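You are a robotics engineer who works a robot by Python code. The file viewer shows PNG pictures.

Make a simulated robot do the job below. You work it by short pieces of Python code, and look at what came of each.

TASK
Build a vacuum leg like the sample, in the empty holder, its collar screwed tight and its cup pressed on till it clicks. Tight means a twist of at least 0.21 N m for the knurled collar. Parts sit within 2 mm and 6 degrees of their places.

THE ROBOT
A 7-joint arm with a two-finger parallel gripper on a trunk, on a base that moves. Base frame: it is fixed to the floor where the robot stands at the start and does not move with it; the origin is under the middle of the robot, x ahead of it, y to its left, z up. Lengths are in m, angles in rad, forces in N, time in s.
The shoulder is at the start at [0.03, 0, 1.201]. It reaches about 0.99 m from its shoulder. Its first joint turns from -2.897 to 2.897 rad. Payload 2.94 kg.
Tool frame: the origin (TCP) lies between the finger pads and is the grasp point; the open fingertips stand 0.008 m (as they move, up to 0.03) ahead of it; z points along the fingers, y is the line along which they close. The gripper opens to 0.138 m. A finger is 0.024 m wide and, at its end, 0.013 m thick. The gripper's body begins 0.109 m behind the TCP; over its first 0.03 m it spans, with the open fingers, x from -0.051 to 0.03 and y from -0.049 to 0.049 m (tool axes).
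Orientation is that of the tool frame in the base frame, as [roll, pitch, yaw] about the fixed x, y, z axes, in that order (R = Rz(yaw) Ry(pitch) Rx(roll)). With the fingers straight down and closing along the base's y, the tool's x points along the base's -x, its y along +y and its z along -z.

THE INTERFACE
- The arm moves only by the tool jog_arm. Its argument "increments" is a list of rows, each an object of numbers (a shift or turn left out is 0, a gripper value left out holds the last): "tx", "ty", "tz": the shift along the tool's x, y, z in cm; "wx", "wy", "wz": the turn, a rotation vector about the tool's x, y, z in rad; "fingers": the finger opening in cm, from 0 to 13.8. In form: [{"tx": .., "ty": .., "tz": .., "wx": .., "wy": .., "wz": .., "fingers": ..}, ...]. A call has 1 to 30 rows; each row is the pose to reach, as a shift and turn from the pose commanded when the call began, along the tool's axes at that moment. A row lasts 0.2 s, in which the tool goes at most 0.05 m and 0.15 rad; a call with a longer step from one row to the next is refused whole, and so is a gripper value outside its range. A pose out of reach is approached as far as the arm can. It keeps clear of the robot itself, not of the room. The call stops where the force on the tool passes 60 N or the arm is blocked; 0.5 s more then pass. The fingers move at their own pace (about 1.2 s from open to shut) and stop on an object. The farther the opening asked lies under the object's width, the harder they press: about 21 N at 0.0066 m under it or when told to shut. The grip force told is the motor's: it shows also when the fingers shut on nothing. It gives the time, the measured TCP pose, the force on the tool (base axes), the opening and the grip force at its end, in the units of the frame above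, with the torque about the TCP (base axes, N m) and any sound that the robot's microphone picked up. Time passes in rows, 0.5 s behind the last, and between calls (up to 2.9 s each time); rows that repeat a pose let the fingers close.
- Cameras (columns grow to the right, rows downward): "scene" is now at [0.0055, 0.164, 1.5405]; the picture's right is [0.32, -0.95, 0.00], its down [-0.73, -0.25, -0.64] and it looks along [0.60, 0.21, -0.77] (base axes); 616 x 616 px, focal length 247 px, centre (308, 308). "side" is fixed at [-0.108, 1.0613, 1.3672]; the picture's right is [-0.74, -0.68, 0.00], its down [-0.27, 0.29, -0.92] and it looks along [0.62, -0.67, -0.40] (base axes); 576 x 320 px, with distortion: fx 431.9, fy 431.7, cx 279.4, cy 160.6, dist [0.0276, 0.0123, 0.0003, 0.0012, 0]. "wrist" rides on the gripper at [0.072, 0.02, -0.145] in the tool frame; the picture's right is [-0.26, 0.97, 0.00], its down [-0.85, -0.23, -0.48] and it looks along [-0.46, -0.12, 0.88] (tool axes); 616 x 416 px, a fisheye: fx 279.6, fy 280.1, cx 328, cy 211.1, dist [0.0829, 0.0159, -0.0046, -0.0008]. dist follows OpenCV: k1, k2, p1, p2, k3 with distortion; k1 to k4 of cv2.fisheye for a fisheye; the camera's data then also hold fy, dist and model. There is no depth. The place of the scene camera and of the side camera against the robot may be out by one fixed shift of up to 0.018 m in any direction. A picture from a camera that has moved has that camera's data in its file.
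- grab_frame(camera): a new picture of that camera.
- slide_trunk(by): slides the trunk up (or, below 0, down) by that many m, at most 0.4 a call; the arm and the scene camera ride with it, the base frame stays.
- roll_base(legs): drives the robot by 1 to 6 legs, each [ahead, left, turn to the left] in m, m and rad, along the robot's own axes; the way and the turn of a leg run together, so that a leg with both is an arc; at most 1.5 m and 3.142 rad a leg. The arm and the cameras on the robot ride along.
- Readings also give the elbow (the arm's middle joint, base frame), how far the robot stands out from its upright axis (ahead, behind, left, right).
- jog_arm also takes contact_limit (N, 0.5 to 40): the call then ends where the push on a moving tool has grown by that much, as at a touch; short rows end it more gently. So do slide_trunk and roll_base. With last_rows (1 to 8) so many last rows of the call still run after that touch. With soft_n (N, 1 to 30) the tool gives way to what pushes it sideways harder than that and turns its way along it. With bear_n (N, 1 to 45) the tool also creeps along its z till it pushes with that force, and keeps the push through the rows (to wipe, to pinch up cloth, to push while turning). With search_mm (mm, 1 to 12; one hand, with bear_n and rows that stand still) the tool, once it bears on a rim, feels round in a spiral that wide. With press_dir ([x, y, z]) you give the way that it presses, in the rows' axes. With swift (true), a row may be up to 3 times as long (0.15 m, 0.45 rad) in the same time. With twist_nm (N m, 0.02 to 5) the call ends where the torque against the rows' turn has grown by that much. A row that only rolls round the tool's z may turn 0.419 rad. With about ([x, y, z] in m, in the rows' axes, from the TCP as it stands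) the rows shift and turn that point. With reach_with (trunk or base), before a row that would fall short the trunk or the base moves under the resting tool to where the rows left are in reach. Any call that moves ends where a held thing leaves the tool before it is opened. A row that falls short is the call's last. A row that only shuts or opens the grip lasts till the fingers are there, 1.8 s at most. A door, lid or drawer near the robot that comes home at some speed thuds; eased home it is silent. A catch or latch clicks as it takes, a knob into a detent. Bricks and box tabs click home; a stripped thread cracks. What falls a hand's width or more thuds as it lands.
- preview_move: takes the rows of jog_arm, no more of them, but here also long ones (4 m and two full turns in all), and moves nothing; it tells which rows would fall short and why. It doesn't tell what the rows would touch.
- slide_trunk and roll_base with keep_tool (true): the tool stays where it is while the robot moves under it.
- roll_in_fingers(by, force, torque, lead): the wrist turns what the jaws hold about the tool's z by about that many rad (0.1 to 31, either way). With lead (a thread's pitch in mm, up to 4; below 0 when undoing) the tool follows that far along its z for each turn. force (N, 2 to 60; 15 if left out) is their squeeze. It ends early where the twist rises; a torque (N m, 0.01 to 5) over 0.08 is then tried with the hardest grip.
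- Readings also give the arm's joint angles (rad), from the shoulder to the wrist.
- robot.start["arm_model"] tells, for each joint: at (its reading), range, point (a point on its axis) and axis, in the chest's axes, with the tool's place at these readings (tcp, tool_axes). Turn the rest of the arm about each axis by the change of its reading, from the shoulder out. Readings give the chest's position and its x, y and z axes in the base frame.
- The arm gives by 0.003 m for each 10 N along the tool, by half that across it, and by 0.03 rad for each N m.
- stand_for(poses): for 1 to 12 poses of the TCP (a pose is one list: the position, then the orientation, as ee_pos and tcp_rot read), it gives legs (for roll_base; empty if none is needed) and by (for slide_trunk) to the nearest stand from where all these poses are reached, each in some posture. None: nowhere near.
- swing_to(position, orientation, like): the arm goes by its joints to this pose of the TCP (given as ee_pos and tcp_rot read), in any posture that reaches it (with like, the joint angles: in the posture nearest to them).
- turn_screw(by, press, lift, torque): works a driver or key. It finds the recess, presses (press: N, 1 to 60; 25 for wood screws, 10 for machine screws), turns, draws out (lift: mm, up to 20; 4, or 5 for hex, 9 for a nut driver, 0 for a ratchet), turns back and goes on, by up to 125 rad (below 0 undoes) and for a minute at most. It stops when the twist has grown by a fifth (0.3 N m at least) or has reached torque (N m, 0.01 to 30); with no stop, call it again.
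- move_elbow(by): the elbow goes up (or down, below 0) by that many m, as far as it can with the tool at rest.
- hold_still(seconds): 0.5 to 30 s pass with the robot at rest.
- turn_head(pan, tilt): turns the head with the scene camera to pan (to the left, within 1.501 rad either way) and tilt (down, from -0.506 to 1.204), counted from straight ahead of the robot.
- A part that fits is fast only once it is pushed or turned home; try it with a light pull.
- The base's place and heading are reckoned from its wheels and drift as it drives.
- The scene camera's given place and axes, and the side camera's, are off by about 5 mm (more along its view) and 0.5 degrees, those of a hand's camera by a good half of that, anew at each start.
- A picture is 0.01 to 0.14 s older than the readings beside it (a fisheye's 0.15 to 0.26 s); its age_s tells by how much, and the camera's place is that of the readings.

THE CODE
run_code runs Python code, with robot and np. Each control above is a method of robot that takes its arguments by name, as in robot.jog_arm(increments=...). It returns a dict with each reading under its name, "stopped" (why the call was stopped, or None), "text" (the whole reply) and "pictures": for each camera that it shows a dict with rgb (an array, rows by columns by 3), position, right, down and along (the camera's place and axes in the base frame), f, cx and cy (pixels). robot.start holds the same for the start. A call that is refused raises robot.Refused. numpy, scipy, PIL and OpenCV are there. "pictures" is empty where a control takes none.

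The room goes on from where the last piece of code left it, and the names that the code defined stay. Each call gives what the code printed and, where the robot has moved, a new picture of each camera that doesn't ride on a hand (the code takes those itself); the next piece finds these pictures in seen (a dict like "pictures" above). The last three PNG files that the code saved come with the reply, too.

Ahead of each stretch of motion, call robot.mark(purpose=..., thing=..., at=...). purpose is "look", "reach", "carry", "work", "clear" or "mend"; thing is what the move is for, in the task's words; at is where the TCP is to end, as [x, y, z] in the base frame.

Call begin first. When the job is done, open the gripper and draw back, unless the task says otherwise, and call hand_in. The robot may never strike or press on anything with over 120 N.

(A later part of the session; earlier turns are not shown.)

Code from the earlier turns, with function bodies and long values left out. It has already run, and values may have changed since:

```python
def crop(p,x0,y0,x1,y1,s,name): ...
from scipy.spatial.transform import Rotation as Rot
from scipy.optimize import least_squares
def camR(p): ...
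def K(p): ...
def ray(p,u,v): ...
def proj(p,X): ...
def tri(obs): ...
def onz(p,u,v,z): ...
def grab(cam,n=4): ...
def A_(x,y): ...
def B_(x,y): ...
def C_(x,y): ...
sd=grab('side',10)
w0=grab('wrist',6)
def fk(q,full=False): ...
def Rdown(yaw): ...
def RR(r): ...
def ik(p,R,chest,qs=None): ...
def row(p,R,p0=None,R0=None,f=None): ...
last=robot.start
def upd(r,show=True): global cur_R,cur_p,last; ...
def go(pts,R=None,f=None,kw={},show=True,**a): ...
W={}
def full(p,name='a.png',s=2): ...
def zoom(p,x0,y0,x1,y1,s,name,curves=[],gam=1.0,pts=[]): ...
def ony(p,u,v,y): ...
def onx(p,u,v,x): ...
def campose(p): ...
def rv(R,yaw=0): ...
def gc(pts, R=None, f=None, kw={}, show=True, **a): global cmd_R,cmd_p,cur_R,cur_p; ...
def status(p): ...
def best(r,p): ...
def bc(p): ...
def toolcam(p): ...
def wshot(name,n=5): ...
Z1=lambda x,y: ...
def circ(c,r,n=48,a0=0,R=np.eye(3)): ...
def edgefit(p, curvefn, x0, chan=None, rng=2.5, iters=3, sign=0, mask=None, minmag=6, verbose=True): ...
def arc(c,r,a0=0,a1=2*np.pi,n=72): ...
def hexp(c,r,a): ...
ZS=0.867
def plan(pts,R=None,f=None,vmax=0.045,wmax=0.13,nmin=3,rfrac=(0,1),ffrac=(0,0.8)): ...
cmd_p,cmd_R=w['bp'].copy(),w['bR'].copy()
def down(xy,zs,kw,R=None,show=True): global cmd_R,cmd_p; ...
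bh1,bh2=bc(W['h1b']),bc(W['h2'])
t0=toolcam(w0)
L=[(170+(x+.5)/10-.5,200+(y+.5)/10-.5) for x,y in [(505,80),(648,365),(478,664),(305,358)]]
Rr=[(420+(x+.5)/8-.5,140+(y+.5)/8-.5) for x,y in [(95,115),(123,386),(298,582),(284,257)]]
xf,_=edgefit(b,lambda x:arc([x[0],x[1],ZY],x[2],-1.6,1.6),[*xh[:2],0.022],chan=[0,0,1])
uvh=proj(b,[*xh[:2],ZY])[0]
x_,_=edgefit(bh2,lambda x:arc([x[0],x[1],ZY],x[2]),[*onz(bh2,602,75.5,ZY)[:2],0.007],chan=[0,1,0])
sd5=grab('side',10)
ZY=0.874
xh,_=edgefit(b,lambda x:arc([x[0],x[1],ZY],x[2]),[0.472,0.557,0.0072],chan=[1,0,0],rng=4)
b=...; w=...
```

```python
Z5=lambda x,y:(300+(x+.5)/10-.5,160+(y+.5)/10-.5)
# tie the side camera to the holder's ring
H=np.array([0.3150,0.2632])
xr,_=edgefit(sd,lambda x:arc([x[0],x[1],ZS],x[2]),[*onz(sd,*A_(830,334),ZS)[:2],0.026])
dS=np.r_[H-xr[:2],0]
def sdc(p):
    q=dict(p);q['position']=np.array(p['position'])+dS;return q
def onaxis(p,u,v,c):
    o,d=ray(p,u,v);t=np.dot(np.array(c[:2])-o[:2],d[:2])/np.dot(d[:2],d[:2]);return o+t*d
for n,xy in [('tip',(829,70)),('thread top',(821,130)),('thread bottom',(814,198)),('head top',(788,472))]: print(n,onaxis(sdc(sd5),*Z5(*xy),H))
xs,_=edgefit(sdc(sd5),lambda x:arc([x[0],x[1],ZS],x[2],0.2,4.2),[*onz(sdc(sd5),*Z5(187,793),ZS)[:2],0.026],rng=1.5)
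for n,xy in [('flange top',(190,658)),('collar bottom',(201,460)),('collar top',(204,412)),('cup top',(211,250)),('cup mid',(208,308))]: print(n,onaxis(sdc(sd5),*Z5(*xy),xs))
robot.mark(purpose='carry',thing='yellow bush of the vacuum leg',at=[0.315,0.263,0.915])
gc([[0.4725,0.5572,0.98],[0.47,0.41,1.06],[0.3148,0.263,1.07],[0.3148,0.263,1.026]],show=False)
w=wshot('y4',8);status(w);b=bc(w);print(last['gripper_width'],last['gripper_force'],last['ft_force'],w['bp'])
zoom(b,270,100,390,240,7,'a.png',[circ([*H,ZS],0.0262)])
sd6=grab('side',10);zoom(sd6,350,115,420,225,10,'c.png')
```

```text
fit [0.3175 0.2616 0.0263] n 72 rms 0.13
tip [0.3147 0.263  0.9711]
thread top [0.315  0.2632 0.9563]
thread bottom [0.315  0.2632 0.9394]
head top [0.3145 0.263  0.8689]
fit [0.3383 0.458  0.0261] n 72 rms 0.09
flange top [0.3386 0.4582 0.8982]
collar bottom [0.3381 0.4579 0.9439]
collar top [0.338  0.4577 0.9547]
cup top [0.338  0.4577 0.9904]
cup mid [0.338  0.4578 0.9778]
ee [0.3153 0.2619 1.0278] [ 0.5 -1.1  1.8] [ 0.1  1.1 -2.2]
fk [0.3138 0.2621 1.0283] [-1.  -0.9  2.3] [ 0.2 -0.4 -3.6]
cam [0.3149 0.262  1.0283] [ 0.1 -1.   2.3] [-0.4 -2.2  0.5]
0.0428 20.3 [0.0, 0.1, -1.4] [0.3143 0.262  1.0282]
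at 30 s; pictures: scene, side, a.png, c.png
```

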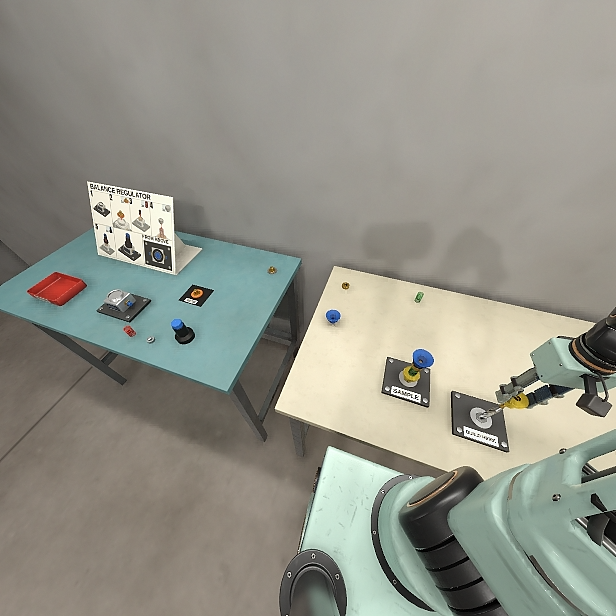

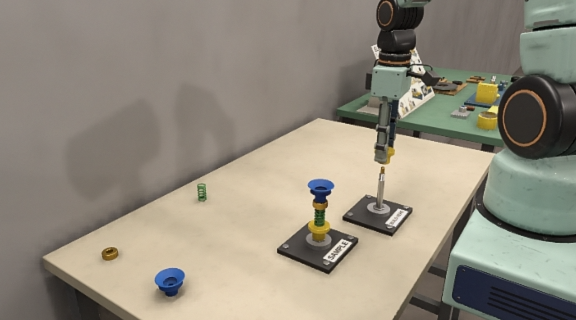

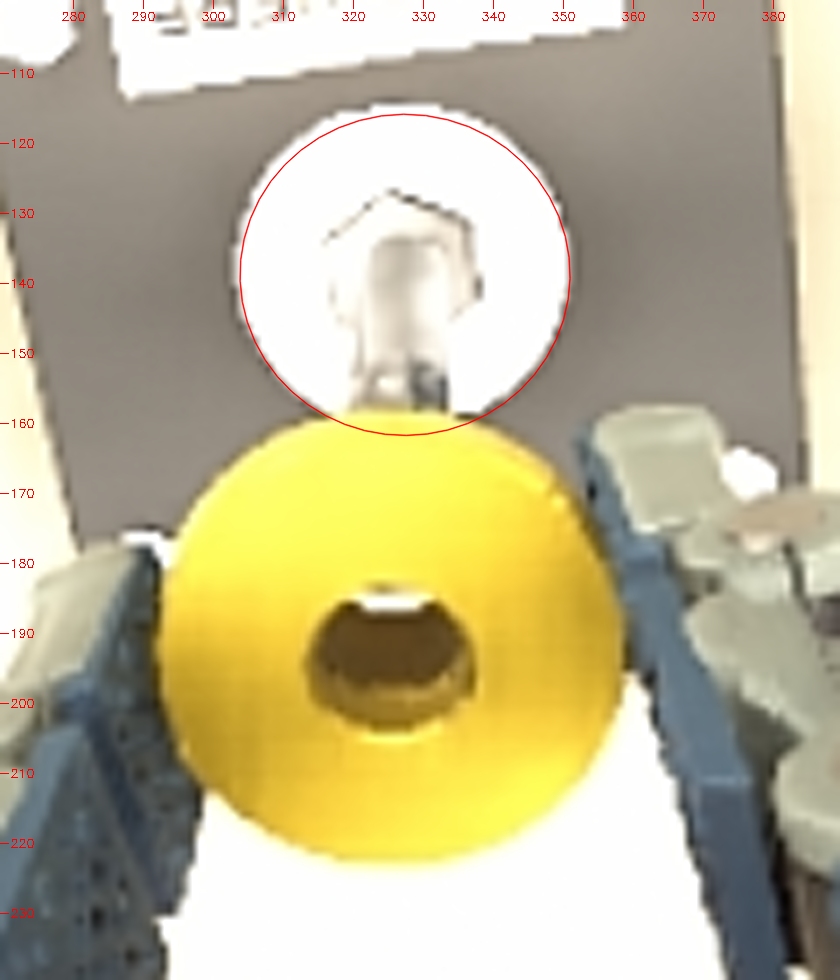

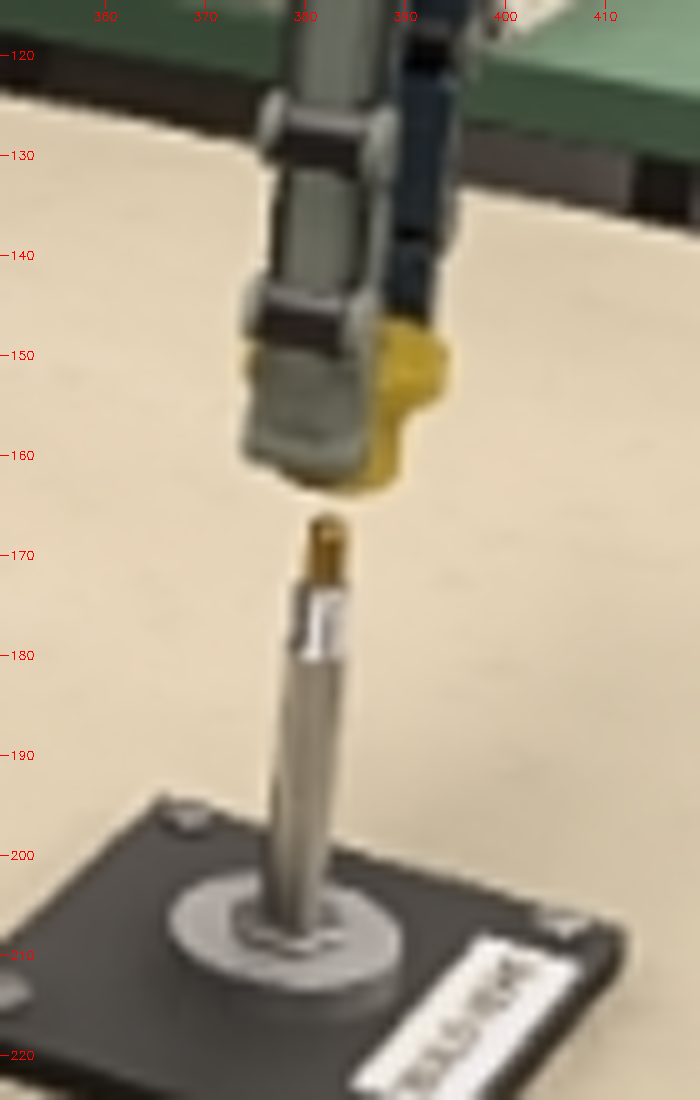

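```python
x1,E1=edgefit(b,lambda x:arc([x[0],x[1],ZS],x[2]),[*H,0.0262],mask=lambda uv:uv[:,1]<154,rng=3)
zt=w['bp'][2]-0.0173
xf,_=edgefit(b,lambda x:arc([x[0],x[1],zt],x[2],-1.7,1.7),[*w['bp'][:2],0.0217],chan=[.5,.5,-1],rng=3)
xh,_=edgefit(b,lambda x:arc([x[0],x[1],zt],x[2],-2.3,2.3),[*xf[:2],0.0074],chan=[1,0,0],rng=1.5)
Z6=lambda x,y:(350+(x+.5)/10-.5,115+(y+.5)/10-.5)
print(onaxis(sdc(sd6),*Z6(346,358),H),onaxis(sdc(sd6),*Z6(329,520),H))
zoom(sdc(sd6),365,140,405,185,20,'c.png',[circ([*H,zt],0.0217),circ([*H,zt-.007],0.0217),circ([*H,zt-0.029],0.013),circ([*H,0.971],0.0045)])
```

```text
fit [0.3136 0.2628 0.0264] n 53 rms 0.17
fit [0.3152 0.2622 0.0216] n 72 rms 0.19
fit [0.3149 0.2621 0.0075] n 70 rms 0.53
[0.3147 0.263  1.01  ] [0.3147 0.263  0.9711]
at 30 s; pictures: c.png
```

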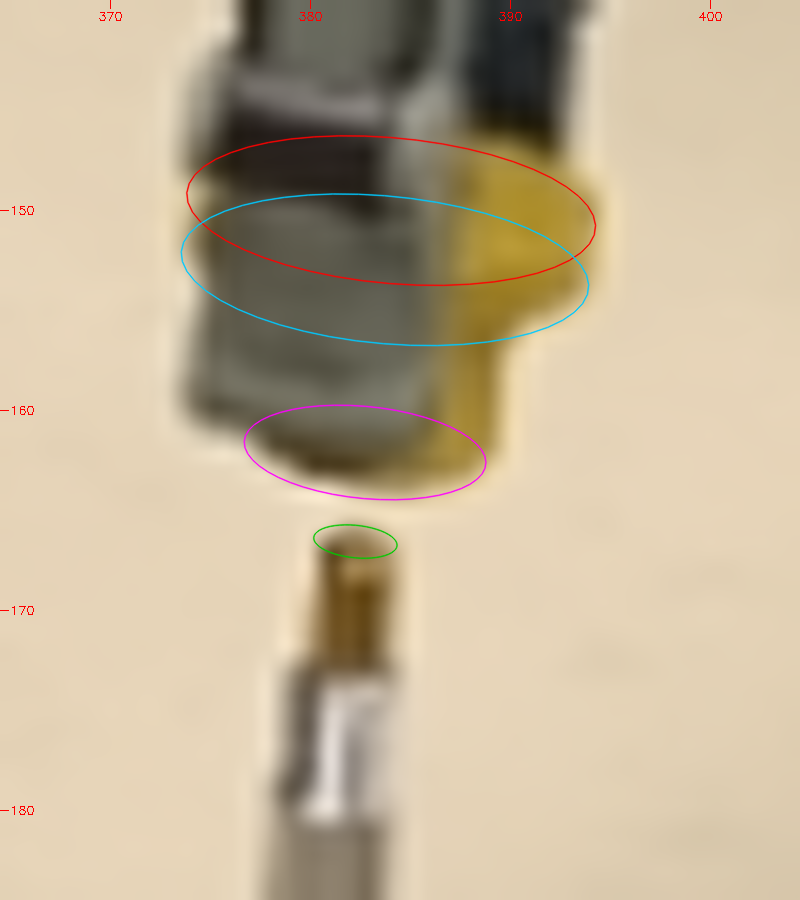

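```python
r=down([0.3146,0.2636],list(np.linspace(1.021,0.906,24)),dict(contact_limit=5))
w=wshot('y5',6);status(w);b=bc(w)
zoom(b,260,120,400,290,6,'a.png',[circ([*H,ZS],0.0262)])
sd6=grab('side',8);zoom(sd6,300,140,420,255,9,'c.png')
```

```text
time_s: 35.7
ee_pos: [0.3149, 0.2633, 0.9166]
tcp_rot: [-3.14, 0.001, -2.882]
ft_force: [0.1, -0.2, 0.9]
torque: [-0.04, -0.03, 0.03]
gripper_width: 0.0421
gripper_force: 19.5
joint angles: [0.707, 0.496, 0.131, 2.276, -0.169, 0.377, -0.557]
elbow: [0.1634, 0.3174, 1.5026]
joints allow a turn about the tool's z of: [4.712, -3.316]
trunk travel left (down, up): [-0.421, 0.032]
robot x, y, heading: [-0.0413, 0.4155, 0.135]
stands out: [0.382, 0.283, 0.283, 0.283]
chest position: [-0.0393, 0.4164, 1.2009]
chest axes: [[0.9906, 0.1369, 0.0001], [-0.1369, 0.9906, 0.0], [-0.0001, 0.0, 1.0]]
head pan, tilt: [0.328, 0.88]
stopped in row 24: the force on the tool changed by as much as was asked; the commanded pose now lies on the row's line, as far along as the tool got
ee [0.3149 0.2633 0.9166] [ 0.3 -0.3 10.6] [-1.3 -1.4 -2.2]
fk [0.3143 0.2632 0.9166] [-0.3 -0.4 10.6] [-0.2 -1.1 -1.9]
cam [0.3164 0.2625 0.9161] [ 1.8 -1.1 10.1] [ 1.1 -1.7 -1.4]
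at 36 s; pictures: scene, side, a.png, c.png
```

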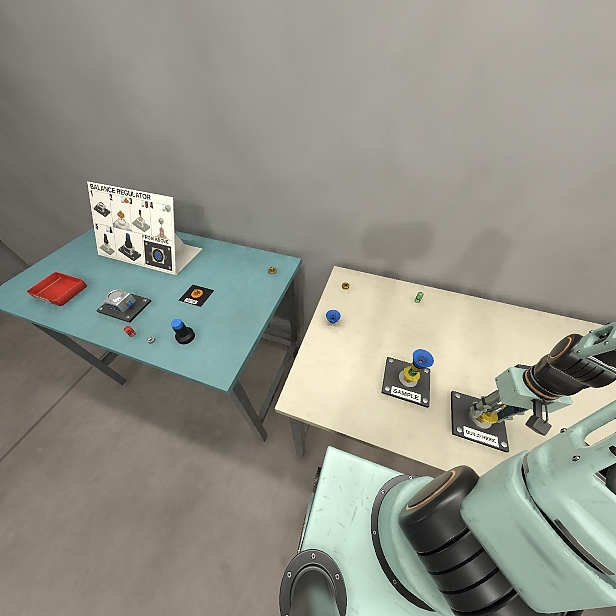

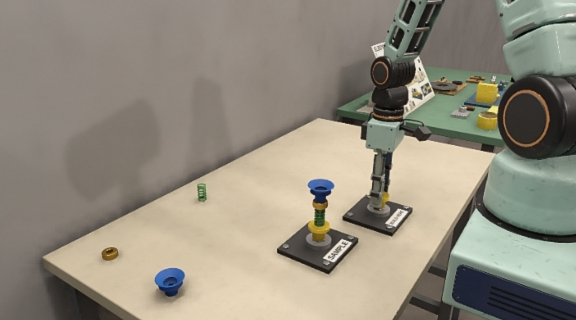

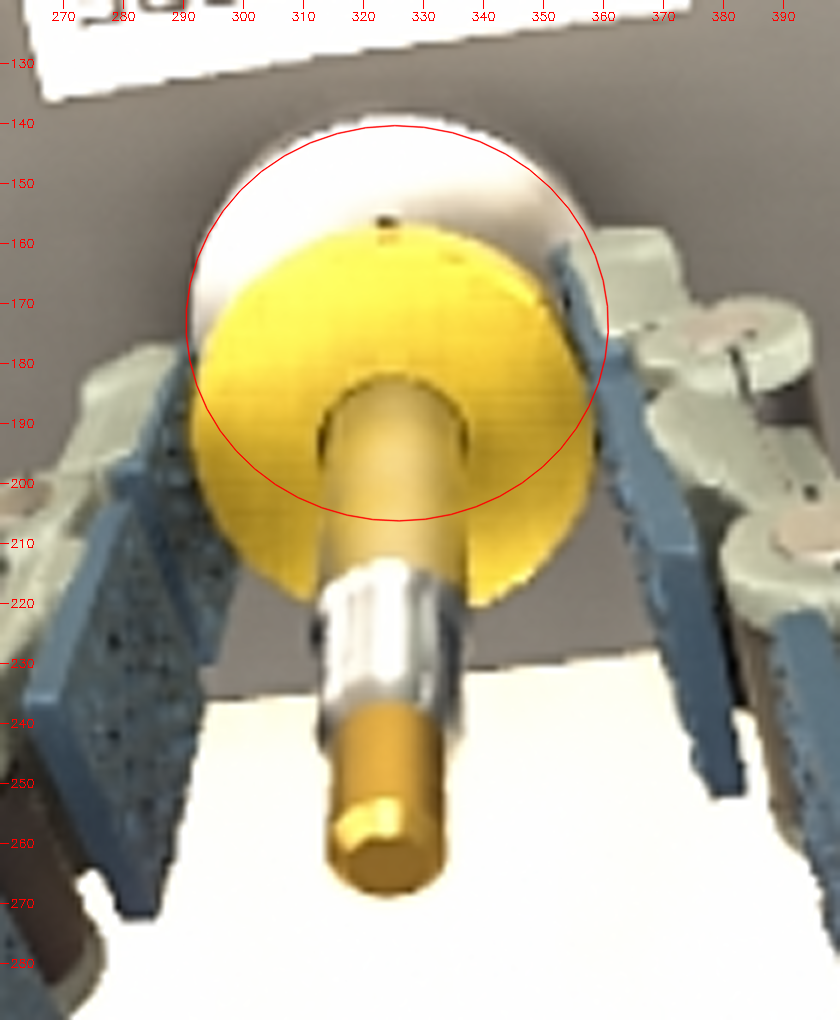

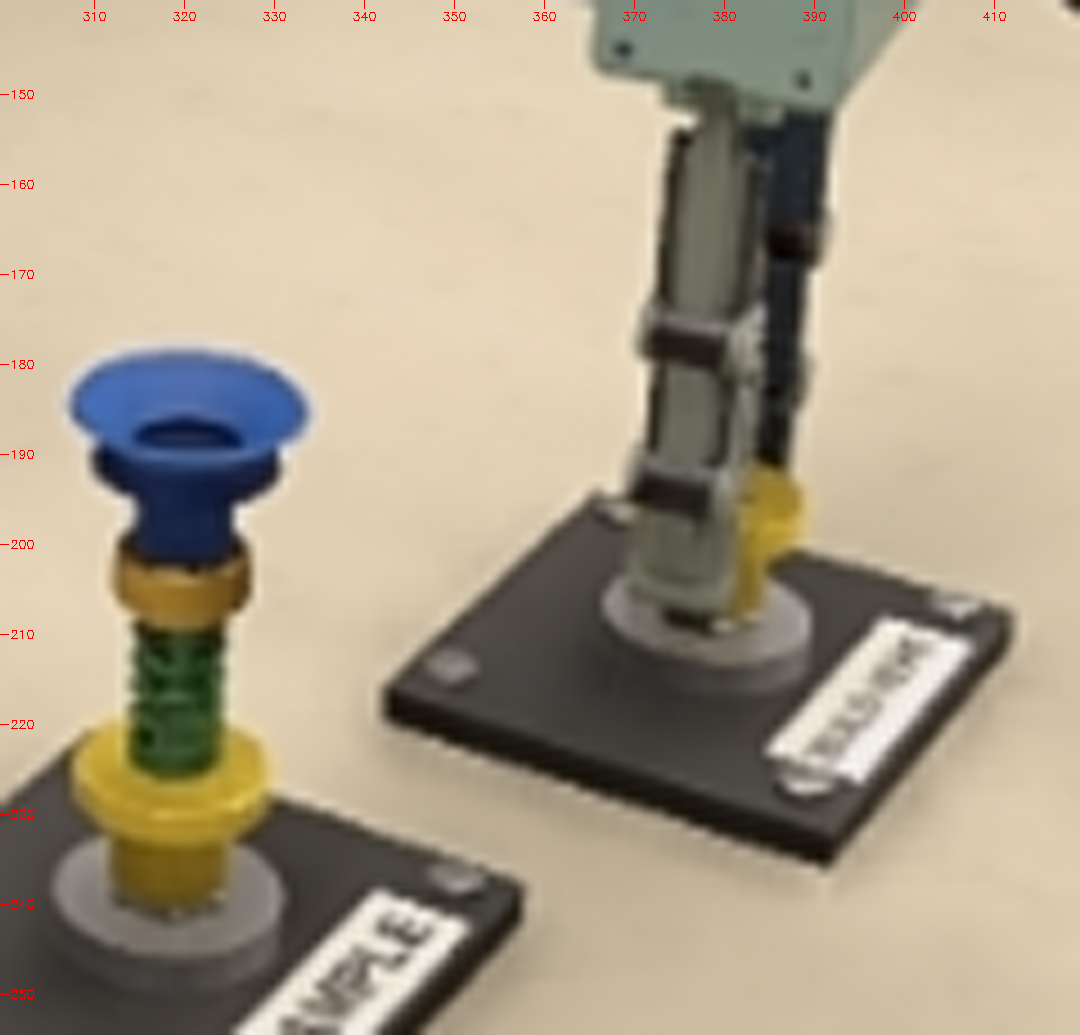

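```python
cmd_p[2]=0.915
by1=bc(W['y1']);bh2=bc(W['h2'])
print(onz(by1,279,320,0.845),onz(bh2,596.5,211,0.845),onz(sdc(sd),*B_(734,237),0.845))
print('collar',tri([(by1,470+153.5/6-.5,115+1053.5/6-.5),(sdc(sd),*B_(179,545))]),onz(by1,470+153.5/6-.5,115+1053.5/6-.5,0.856))
SP=np.array([0.680,0.490])
print(robot.preview_move(increments=[row([*H,1.05],cmd_R,cmd_p,cmd_R),row([*SP,0.95],Rdown(np.radians(15)),cmd_p,cmd_R),row([SP[0]+0.003,SP[1],0.885],Rdown(np.radians(15)),cmd_p,cmd_R)])['text'])
```

```text
[0.6822 0.4914 0.845 ] [0.683  0.4902 0.845 ] [0.6808 0.4908 0.845 ]
collar (array([0.6279, 0.7614, 0.8575]), [0.0, 0.0]) [0.6294 0.7628 0.856 ]
every row is in reach
at 36 s; pictures: scene, side
```

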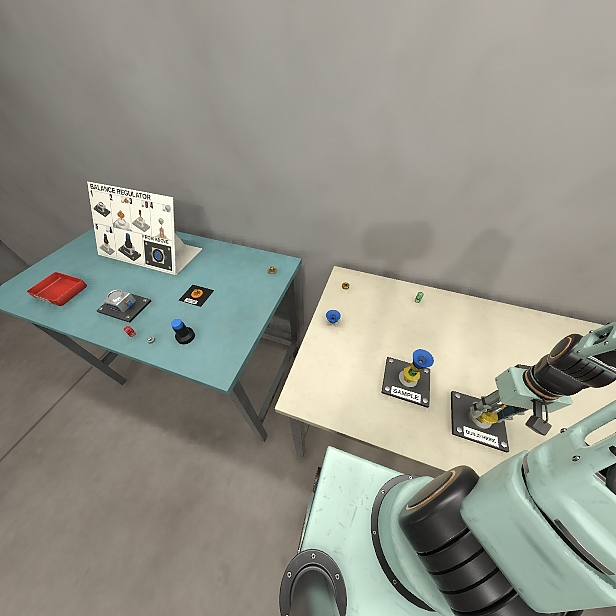

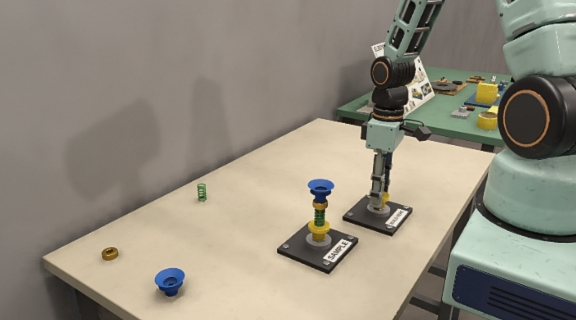

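```python
SP=np.array([0.682,0.491])
robot.mark(purpose='clear',thing='yellow bush of the vacuum leg',at=[*H,1.02])
r=upd(robot.jog_arm(increments=[{'fingers':5.6}]),False)
robot.mark(purpose='reach',thing='green spring of the vacuum leg',at=[*SP,0.888])
gc([[*cmd_p[:2],1.03],[0.34,0.27,1.04],[0.62,0.45,1.02],[*SP,0.98],[*SP,0.935]],Rdown(np.radians(6)),f=4.2,rfrac=(0.25,0.95),ffrac=(0.3,0.8),show=False)
w=wshot('g1',8);status(w);b=bc(w);print(last['stopped'],last['joint angles'],w['bp']);full(w)
Za=zoom(b,295,135,365,205,12,'b.png',[circ([*SP,0.844],0.01),circ([*SP,0.886],0.01)])
zoom(sdc(sd),185,175,220,210,24,'c.png',[circ([*SP,0.844],0.01),circ([*SP,0.886],0.01)])
```

```text
ee [0.6811 0.4922 0.9354] [-0.9  1.2  0.4] [-1.9  2.8 -3.1]
fk [0.6807 0.4921 0.9341] [-1.3  1.1 -0.9] [-1.   3.9 -3.4]
cam [0.682  0.4926 0.9352] [-0.   1.6  0.2] [-1.6  4.2 -2.4]
None [0.086, 1.25, 0.168, 0.644, -0.168, 1.26, 0.056] [0.681  0.4922 0.9346]
at 40 s; pictures: scene, side, a.png, b.png, c.png
```

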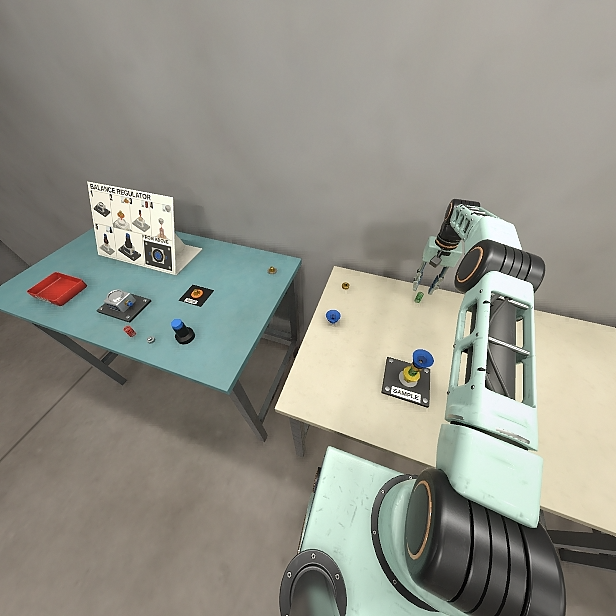

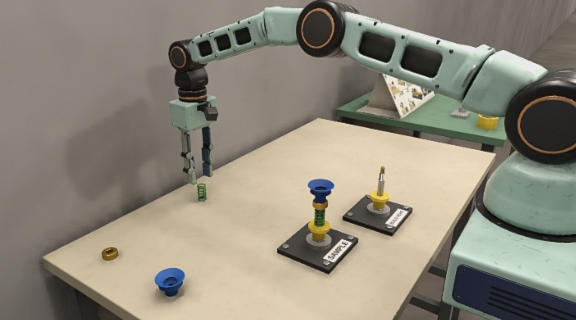

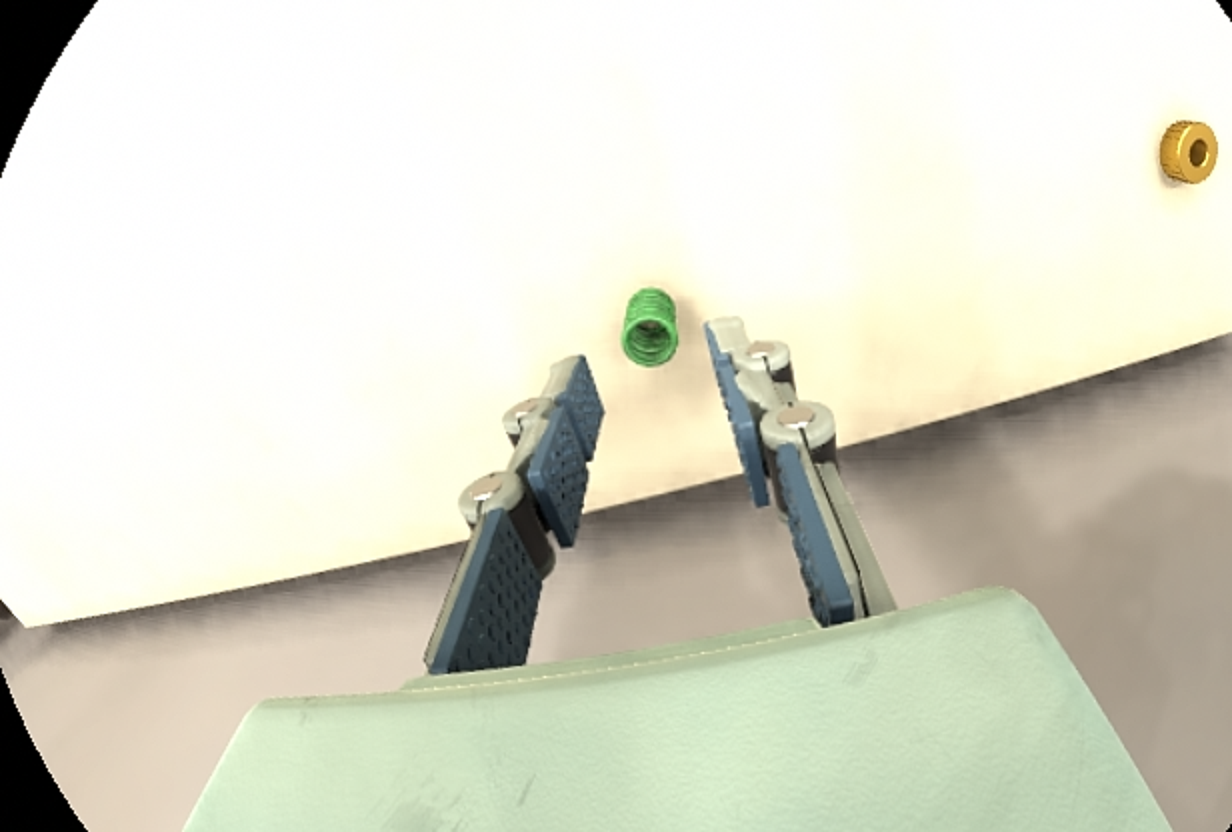

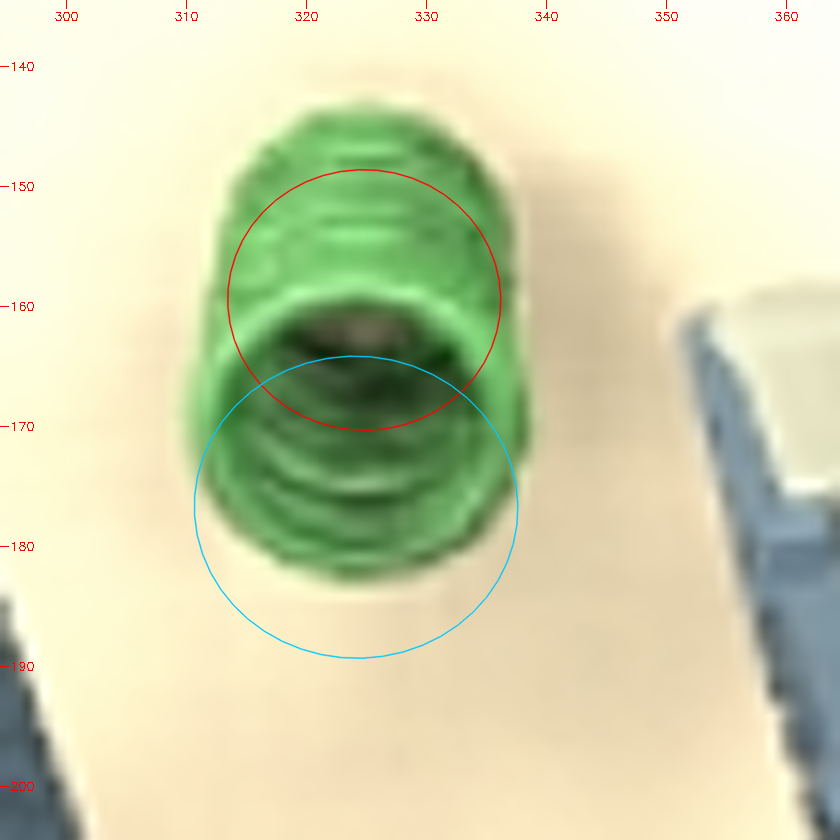

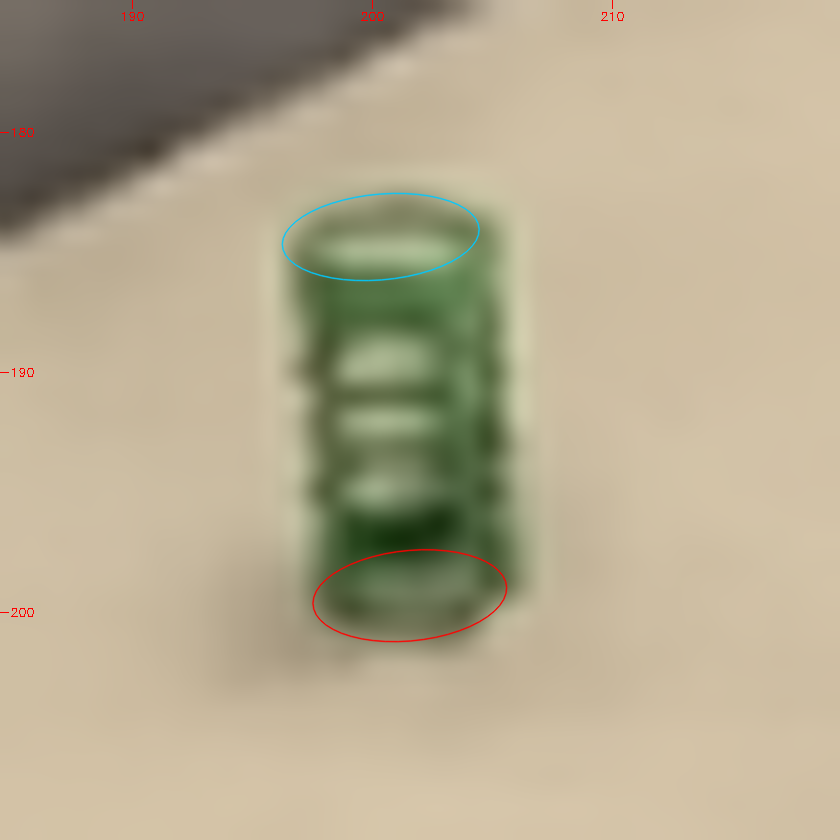

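```python
ZT=0.844
def springc(x,z0=ZT):
    a,t=arc([x[0],x[1],z0],x[2],np.pi-1.5,np.pi+1.1,36);c,u=arc([x[0],x[1],z0+x[3]],x[2],-1.6,1.3,36);return np.vstack([a,c]),np.vstack([t,u])
xg,_=edgefit(b,springc,[0.6775,0.492,0.0105,0.041],chan=[1,0,0])
tgt=xg[:2]-0.5*(w['bp'][:2]-cmd_p[:2])
gc([[*tgt,0.92],[*tgt,0.889]],f=3.2,vmax=0.025,show=False)
w=wshot('g2',6);status(w);b=bc(w)
xg2,_=edgefit(b,springc,xg,chan=[1,0,0],rng=4)
print(w['bp'])
if np.linalg.norm(xg2[:2]-w['bp'][:2])<0.0018:
    r=upd(robot.jog_arm(increments=[{'fingers':1.5}]))
    w=wshot('g3',6);b=bc(w)
zoom(b,280,140,380,240,9,'a.png',[circ([*xg2[:2],ZT],xg2[2]),circ([*xg2[:2],ZT+xg2[3]],xg2[2])])
```

```text
fit [0.6781 0.4918 0.0106 0.0378] n 72 rms 0.16
ee [0.6792 0.4906 0.8902] [ 0.7 -0.6  1.2] [-1.9  2.8 -3.1]
fk [0.6779 0.4905 0.89  ] [-0.6 -0.7  1. ] [-1.6  4.  -4.6]
cam [0.6791 0.4902 0.8903] [ 0.5 -1.   1.3] [-1.8  3.4 -2.4]
fit [0.6797 0.4901 0.0106 0.0378] n 71 rms 0.34
[0.6784 0.4905 0.8901]
time_s: 42.1
ee_pos: [0.6792, 0.4905, 0.8903]
tcp_rot: [-3.14, -0.001, -3.04]
ft_force: [0.2, -0.5, 0.7]
mean force: [0.21, 0.14, 0.12]
torque: [0.0, -0.02, -0.02]
gripper_width: 0.0219
gripper_force: 20.8
joint angles: [0.087, 1.302, 0.161, 0.667, -0.169, 1.183, 0.058]
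elbow: [0.3486, 0.443, 1.2627]
joints allow a turn about the tool's z of: [3.142, -3.142]
trunk travel left (down, up): [-0.421, 0.032]
robot x, y, heading: [-0.0413, 0.4155, 0.135]
stands out: [0.773, 0.283, 0.283, 0.283]
chest position: [-0.0392, 0.4164, 1.2009]
chest axes: [[0.9906, 0.137, 0.0], [-0.137, 0.9906, 0.0], [0.0, 0.0, 1.0]]
head pan, tilt: [0.328, 0.88]
at 42 s; pictures: scene, side, a.png
```

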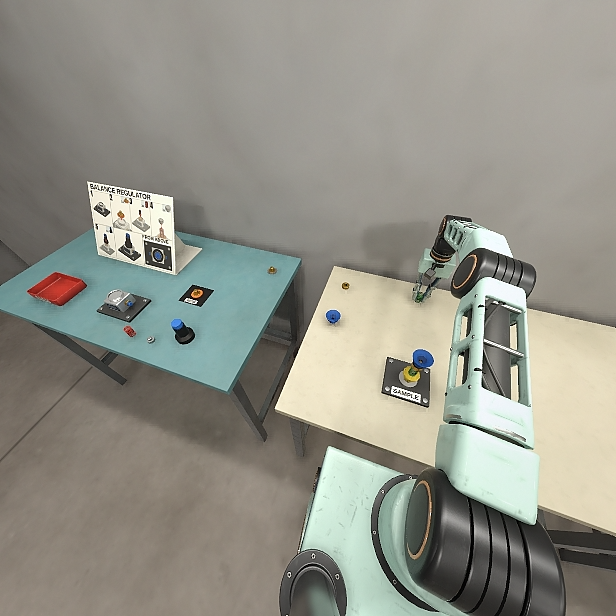

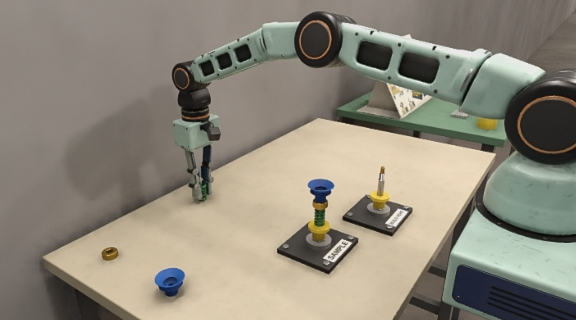

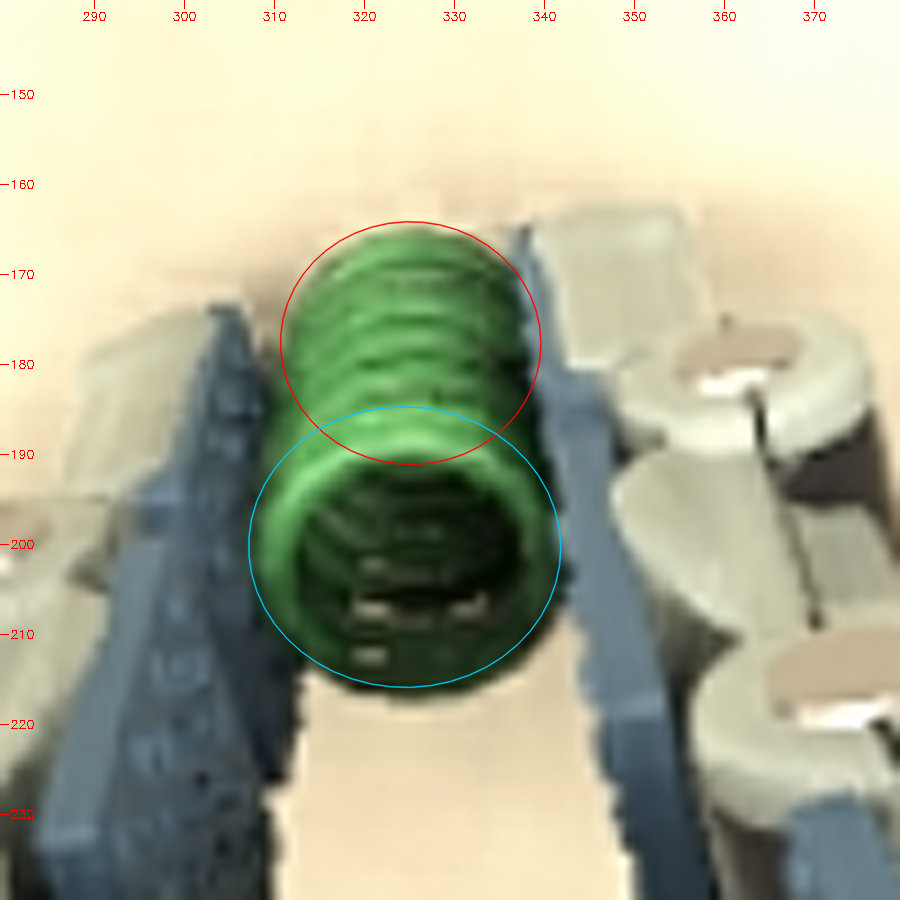

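```python
robot.mark(purpose='carry',thing='green spring of the vacuum leg',at=[0.3133,0.2638,0.944])
T=[0.3136,0.2643]
gc([[*cmd_p[:2],0.97],[0.52,0.37,1.06],[*T,1.07],[*T,1.023]],Rdown(np.radians(-26)),rfrac=(0.1,0.9),show=False)
w=wshot('g4',8);status(w);b=bc(w);print(last['stopped'],last['gripper_width'],last['gripper_force'],last['ft_force'],w['bp'])
zb=w['bp'][2]-0.046
xg4,_=edgefit(b,lambda x:springc(x,zb),[*H,0.0106,0.038],chan=[1,-.5,0],rng=3)
xf,_=edgefit(b,lambda x:arc([x[0],x[1],0.898],x[2],0.5,4.4),[*H,0.0217],chan=[.5,.5,-1],rng=3,mask=lambda uv:(uv[:,1]<160))
zoom(b,280,110,380,240,8,'a.png',[circ([*H,ZS],0.0262),circ([*xg4[:2],zb],xg4[2]),circ([*xg4[:2],zb+xg4[3]],xg4[2])])
sd7=grab('side',10);zoom(sdc(sd7),360,135,405,195,16,'c.png',[circ([*H,zb],0.0106),circ([*H,zb+.039],0.0106),circ([*H,0.970],0.0045)])
```

```text
ee [0.3139 0.2639 1.0258] [ 0.3 -0.4  2.8] [-3.2 -0.7 -1.8]
fk [0.3121 0.2643 1.0258] [-1.5  0.   2.8] [-1.2  1.1 -3.7]
cam [0.3129 0.2644 1.0262] [-0.7  0.1  3.2] [-2.4  0.1  0.8]
None 0.0219 20.2 [0.3, 0.9, -0.5] [0.3126 0.2643 1.0259]
fit [0.3141 0.2631 0.0107 0.0376] n 72 rms 0.38
fit [0.3145 0.2622 0.0226] n 71 rms 0.55
at 46 s; pictures: scene, side, a.png, c.png
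```

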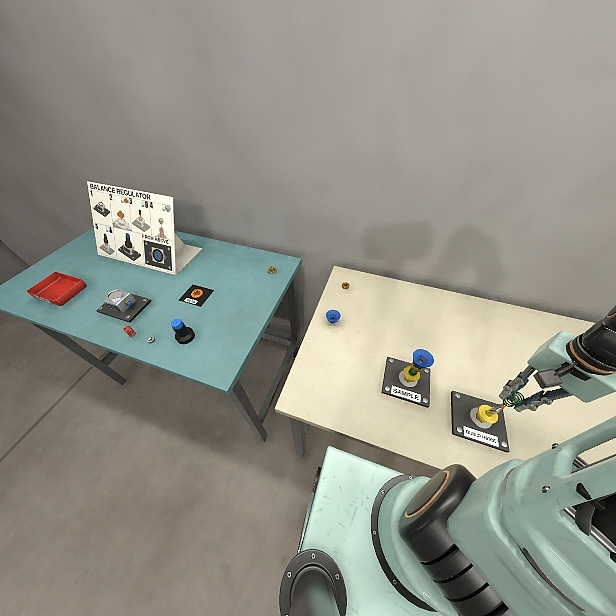

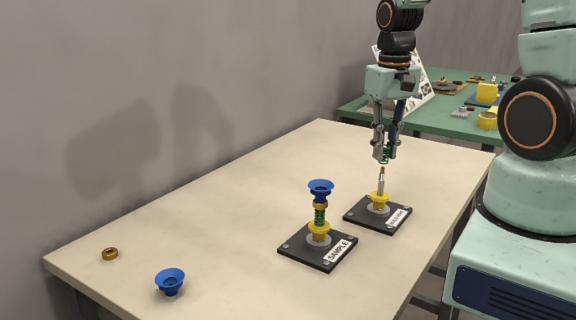

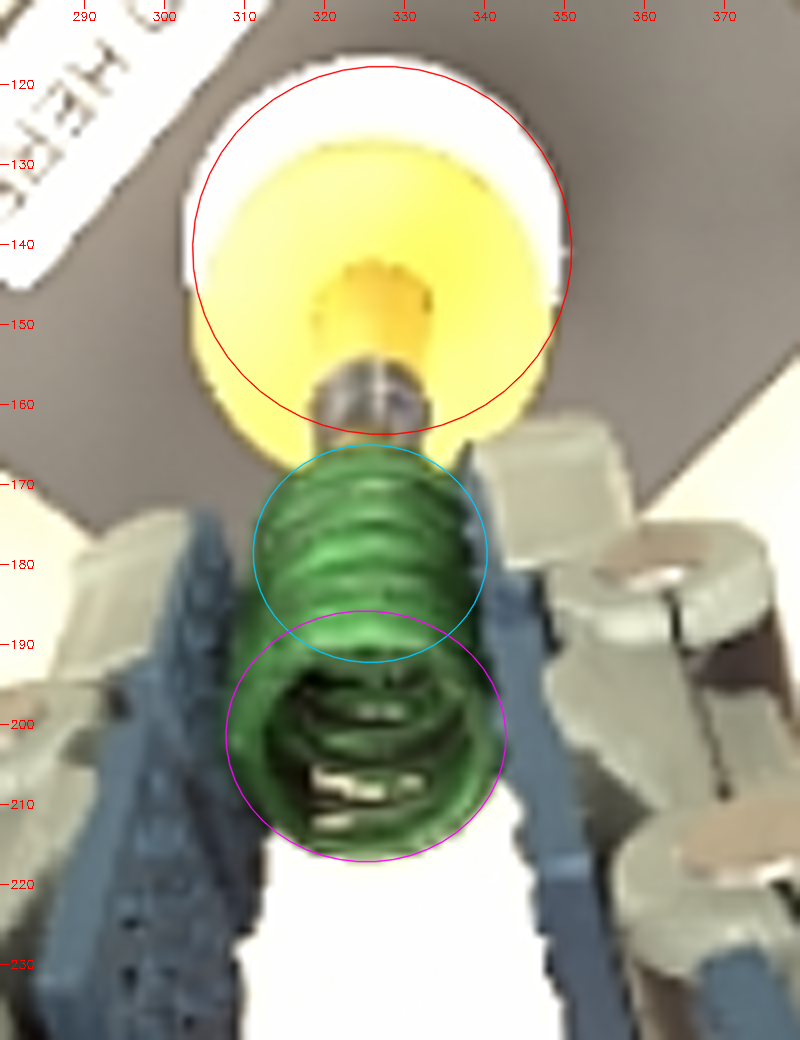

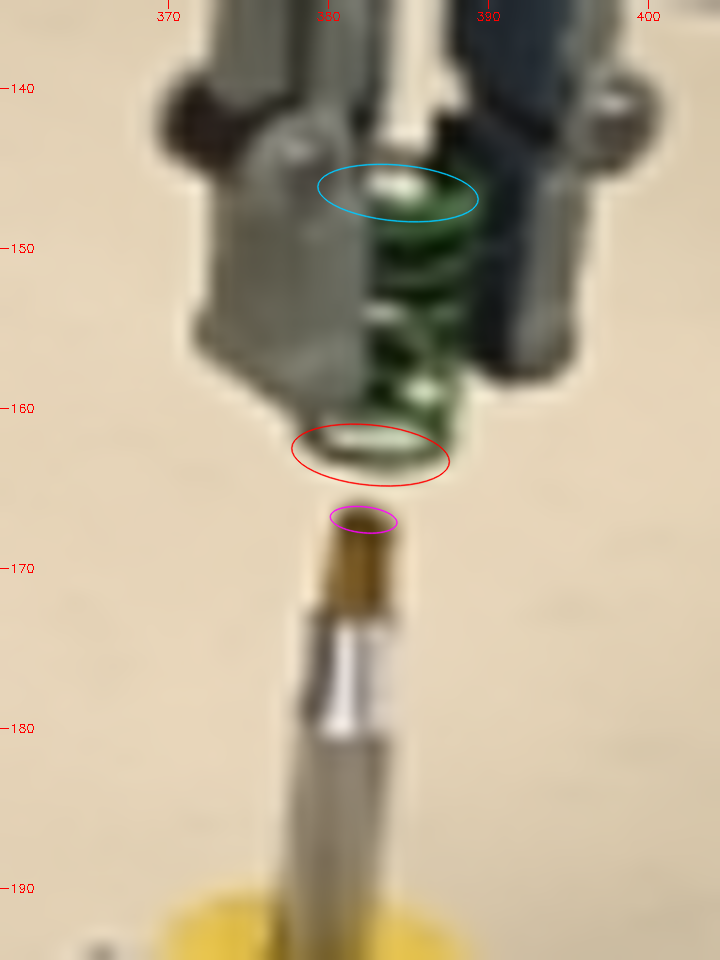

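```python
r=down([0.3136,0.2645],list(np.linspace(1.018,0.934,18)),dict(contact_limit=4))
w=wshot('g5',6);status(w);b=bc(w)
zoom(b,270,120,390,270,6,'a.png',[circ([*H,ZS],0.0262)])
sd6=grab('side',8);zoom(sd6,300,140,420,255,9,'c.png')
```

```text
time_s: 49.5
ee_pos: [0.3145, 0.263, 0.9452]
tcp_rot: [-3.139, 0.002, 2.686]
ft_force: [-0.1, 0.1, 0.0]
torque: [-0.02, -0.01, -0.01]
gripper_width: 0.0219
gripper_force: 20.7
joint angles: [0.588, 0.407, -0.003, 2.281, 0.0, 0.452, 0.0]
elbow: [0.1467, 0.3405, 1.5164]
joints allow a turn about the tool's z of: [4.014, -4.014]
trunk travel left (down, up): [-0.42, 0.033]
robot x, y, heading: [-0.0413, 0.4155, 0.135]
stands out: [0.381, 0.283, 0.283, 0.283]
chest position: [-0.0392, 0.4164, 1.2001]
chest axes: [[0.9906, 0.137, -0.0001], [-0.137, 0.9906, 0.0], [0.0001, 0.0, 1.0]]
head pan, tilt: [0.328, 0.88]
stopped in row 18: the force on the tool changed by as much as was asked; the commanded pose now lies on the row's line, as far along as the tool got
ee [0.3145 0.263  0.9452] [ 0.9 -1.5 11.2] [-3.2 -0.7 -1.8]
fk [0.3126 0.2632 0.9455] [-1.  -1.3 11.5] [-1.8 -0.7  0.4]
cam [0.3126 0.2629 0.9462] [-1.  -1.6 12.2] [-0.4  0.3 -0.5]
at 50 s; pictures: scene, side, a.png, c.png
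```

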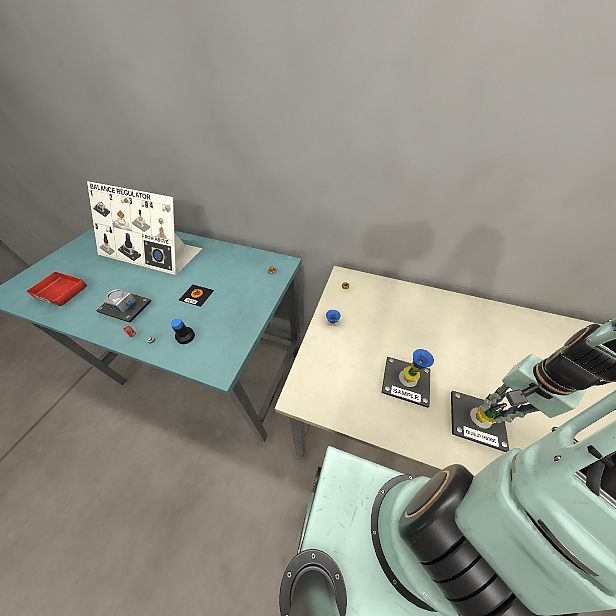

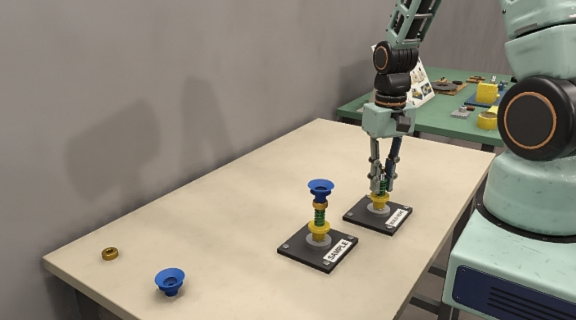

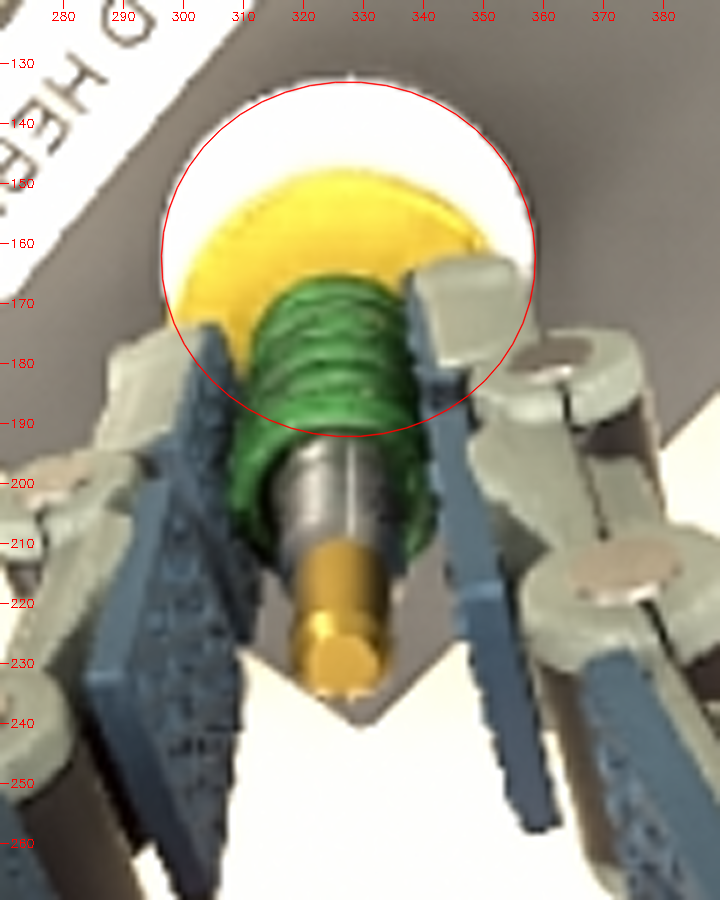

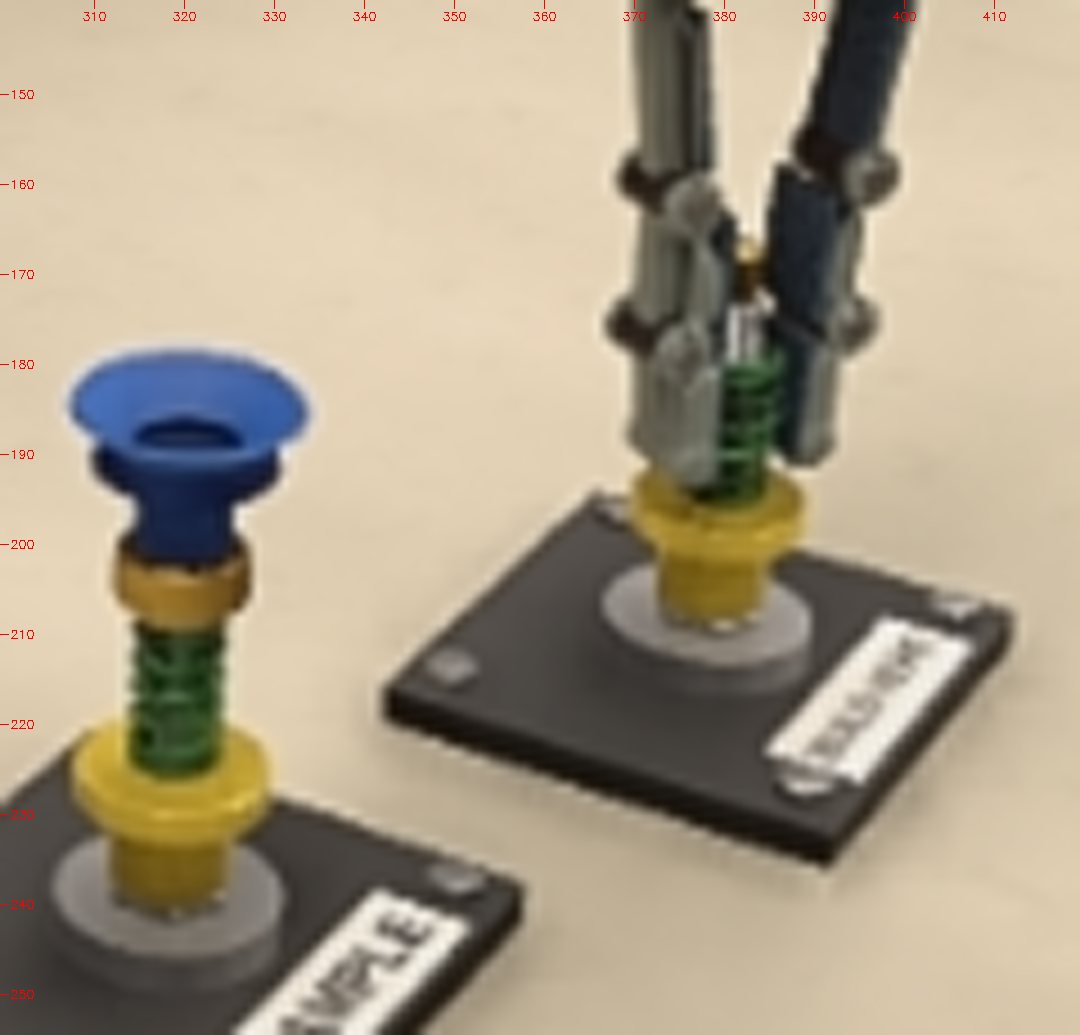

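```python
cmd_p[2]=0.9445
bg1=bc(W['g1'])
xc,_=edgefit(bg1,lambda x:arc([x[0],x[1],0.856],x[2]),[*onz(bg1,598.7,76.3,0.856)[:2],0.006],chan=[1,0,0])
print(tri([(by1,470+153.5/6-.5,115+1053.5/6-.5),(bg1,*proj(bg1,[*xc[:2],0.856])[0])]))
zoom(bg1,570,50,616,102,16,'a.png',[circ([*xc[:2],0.856],xc[2]),circ([*xc[:2],0.856],0.015),circ([*xc[:2],0.844],0.015)])
CL=np.array([0.628,0.761]);YC=np.radians(28);LEAN=np.radians(7)
def Rlean(yaw,l): return Rot.from_euler('z',yaw).as_matrix()@Rot.from_euler('y',-l).as_matrix()@Rdown(0)
RC=Rlean(YC,LEAN);print(RC[:,2])
G=np.array([*CL,0.850])-RC[:,2]*0.028
print(G,robot.preview_move(increments=[row([*H,1.05],cmd_R,cmd_p,cmd_R),row(G+[0,0,.05],RC,cmd_p,cmd_R),row(G,RC,cmd_p,cmd_R)])['text'])
```

```text
fit [0.6265 0.7602 0.0063] n 72 rms 0.26
(array([0.6265, 0.7597, 0.8578]), [0.0011, 0.0011])
[ 0.1076  0.0572 -0.9925]
[0.625  0.7594 0.8778] every row is in reach
at 50 s; pictures: scene, side, a.png
```

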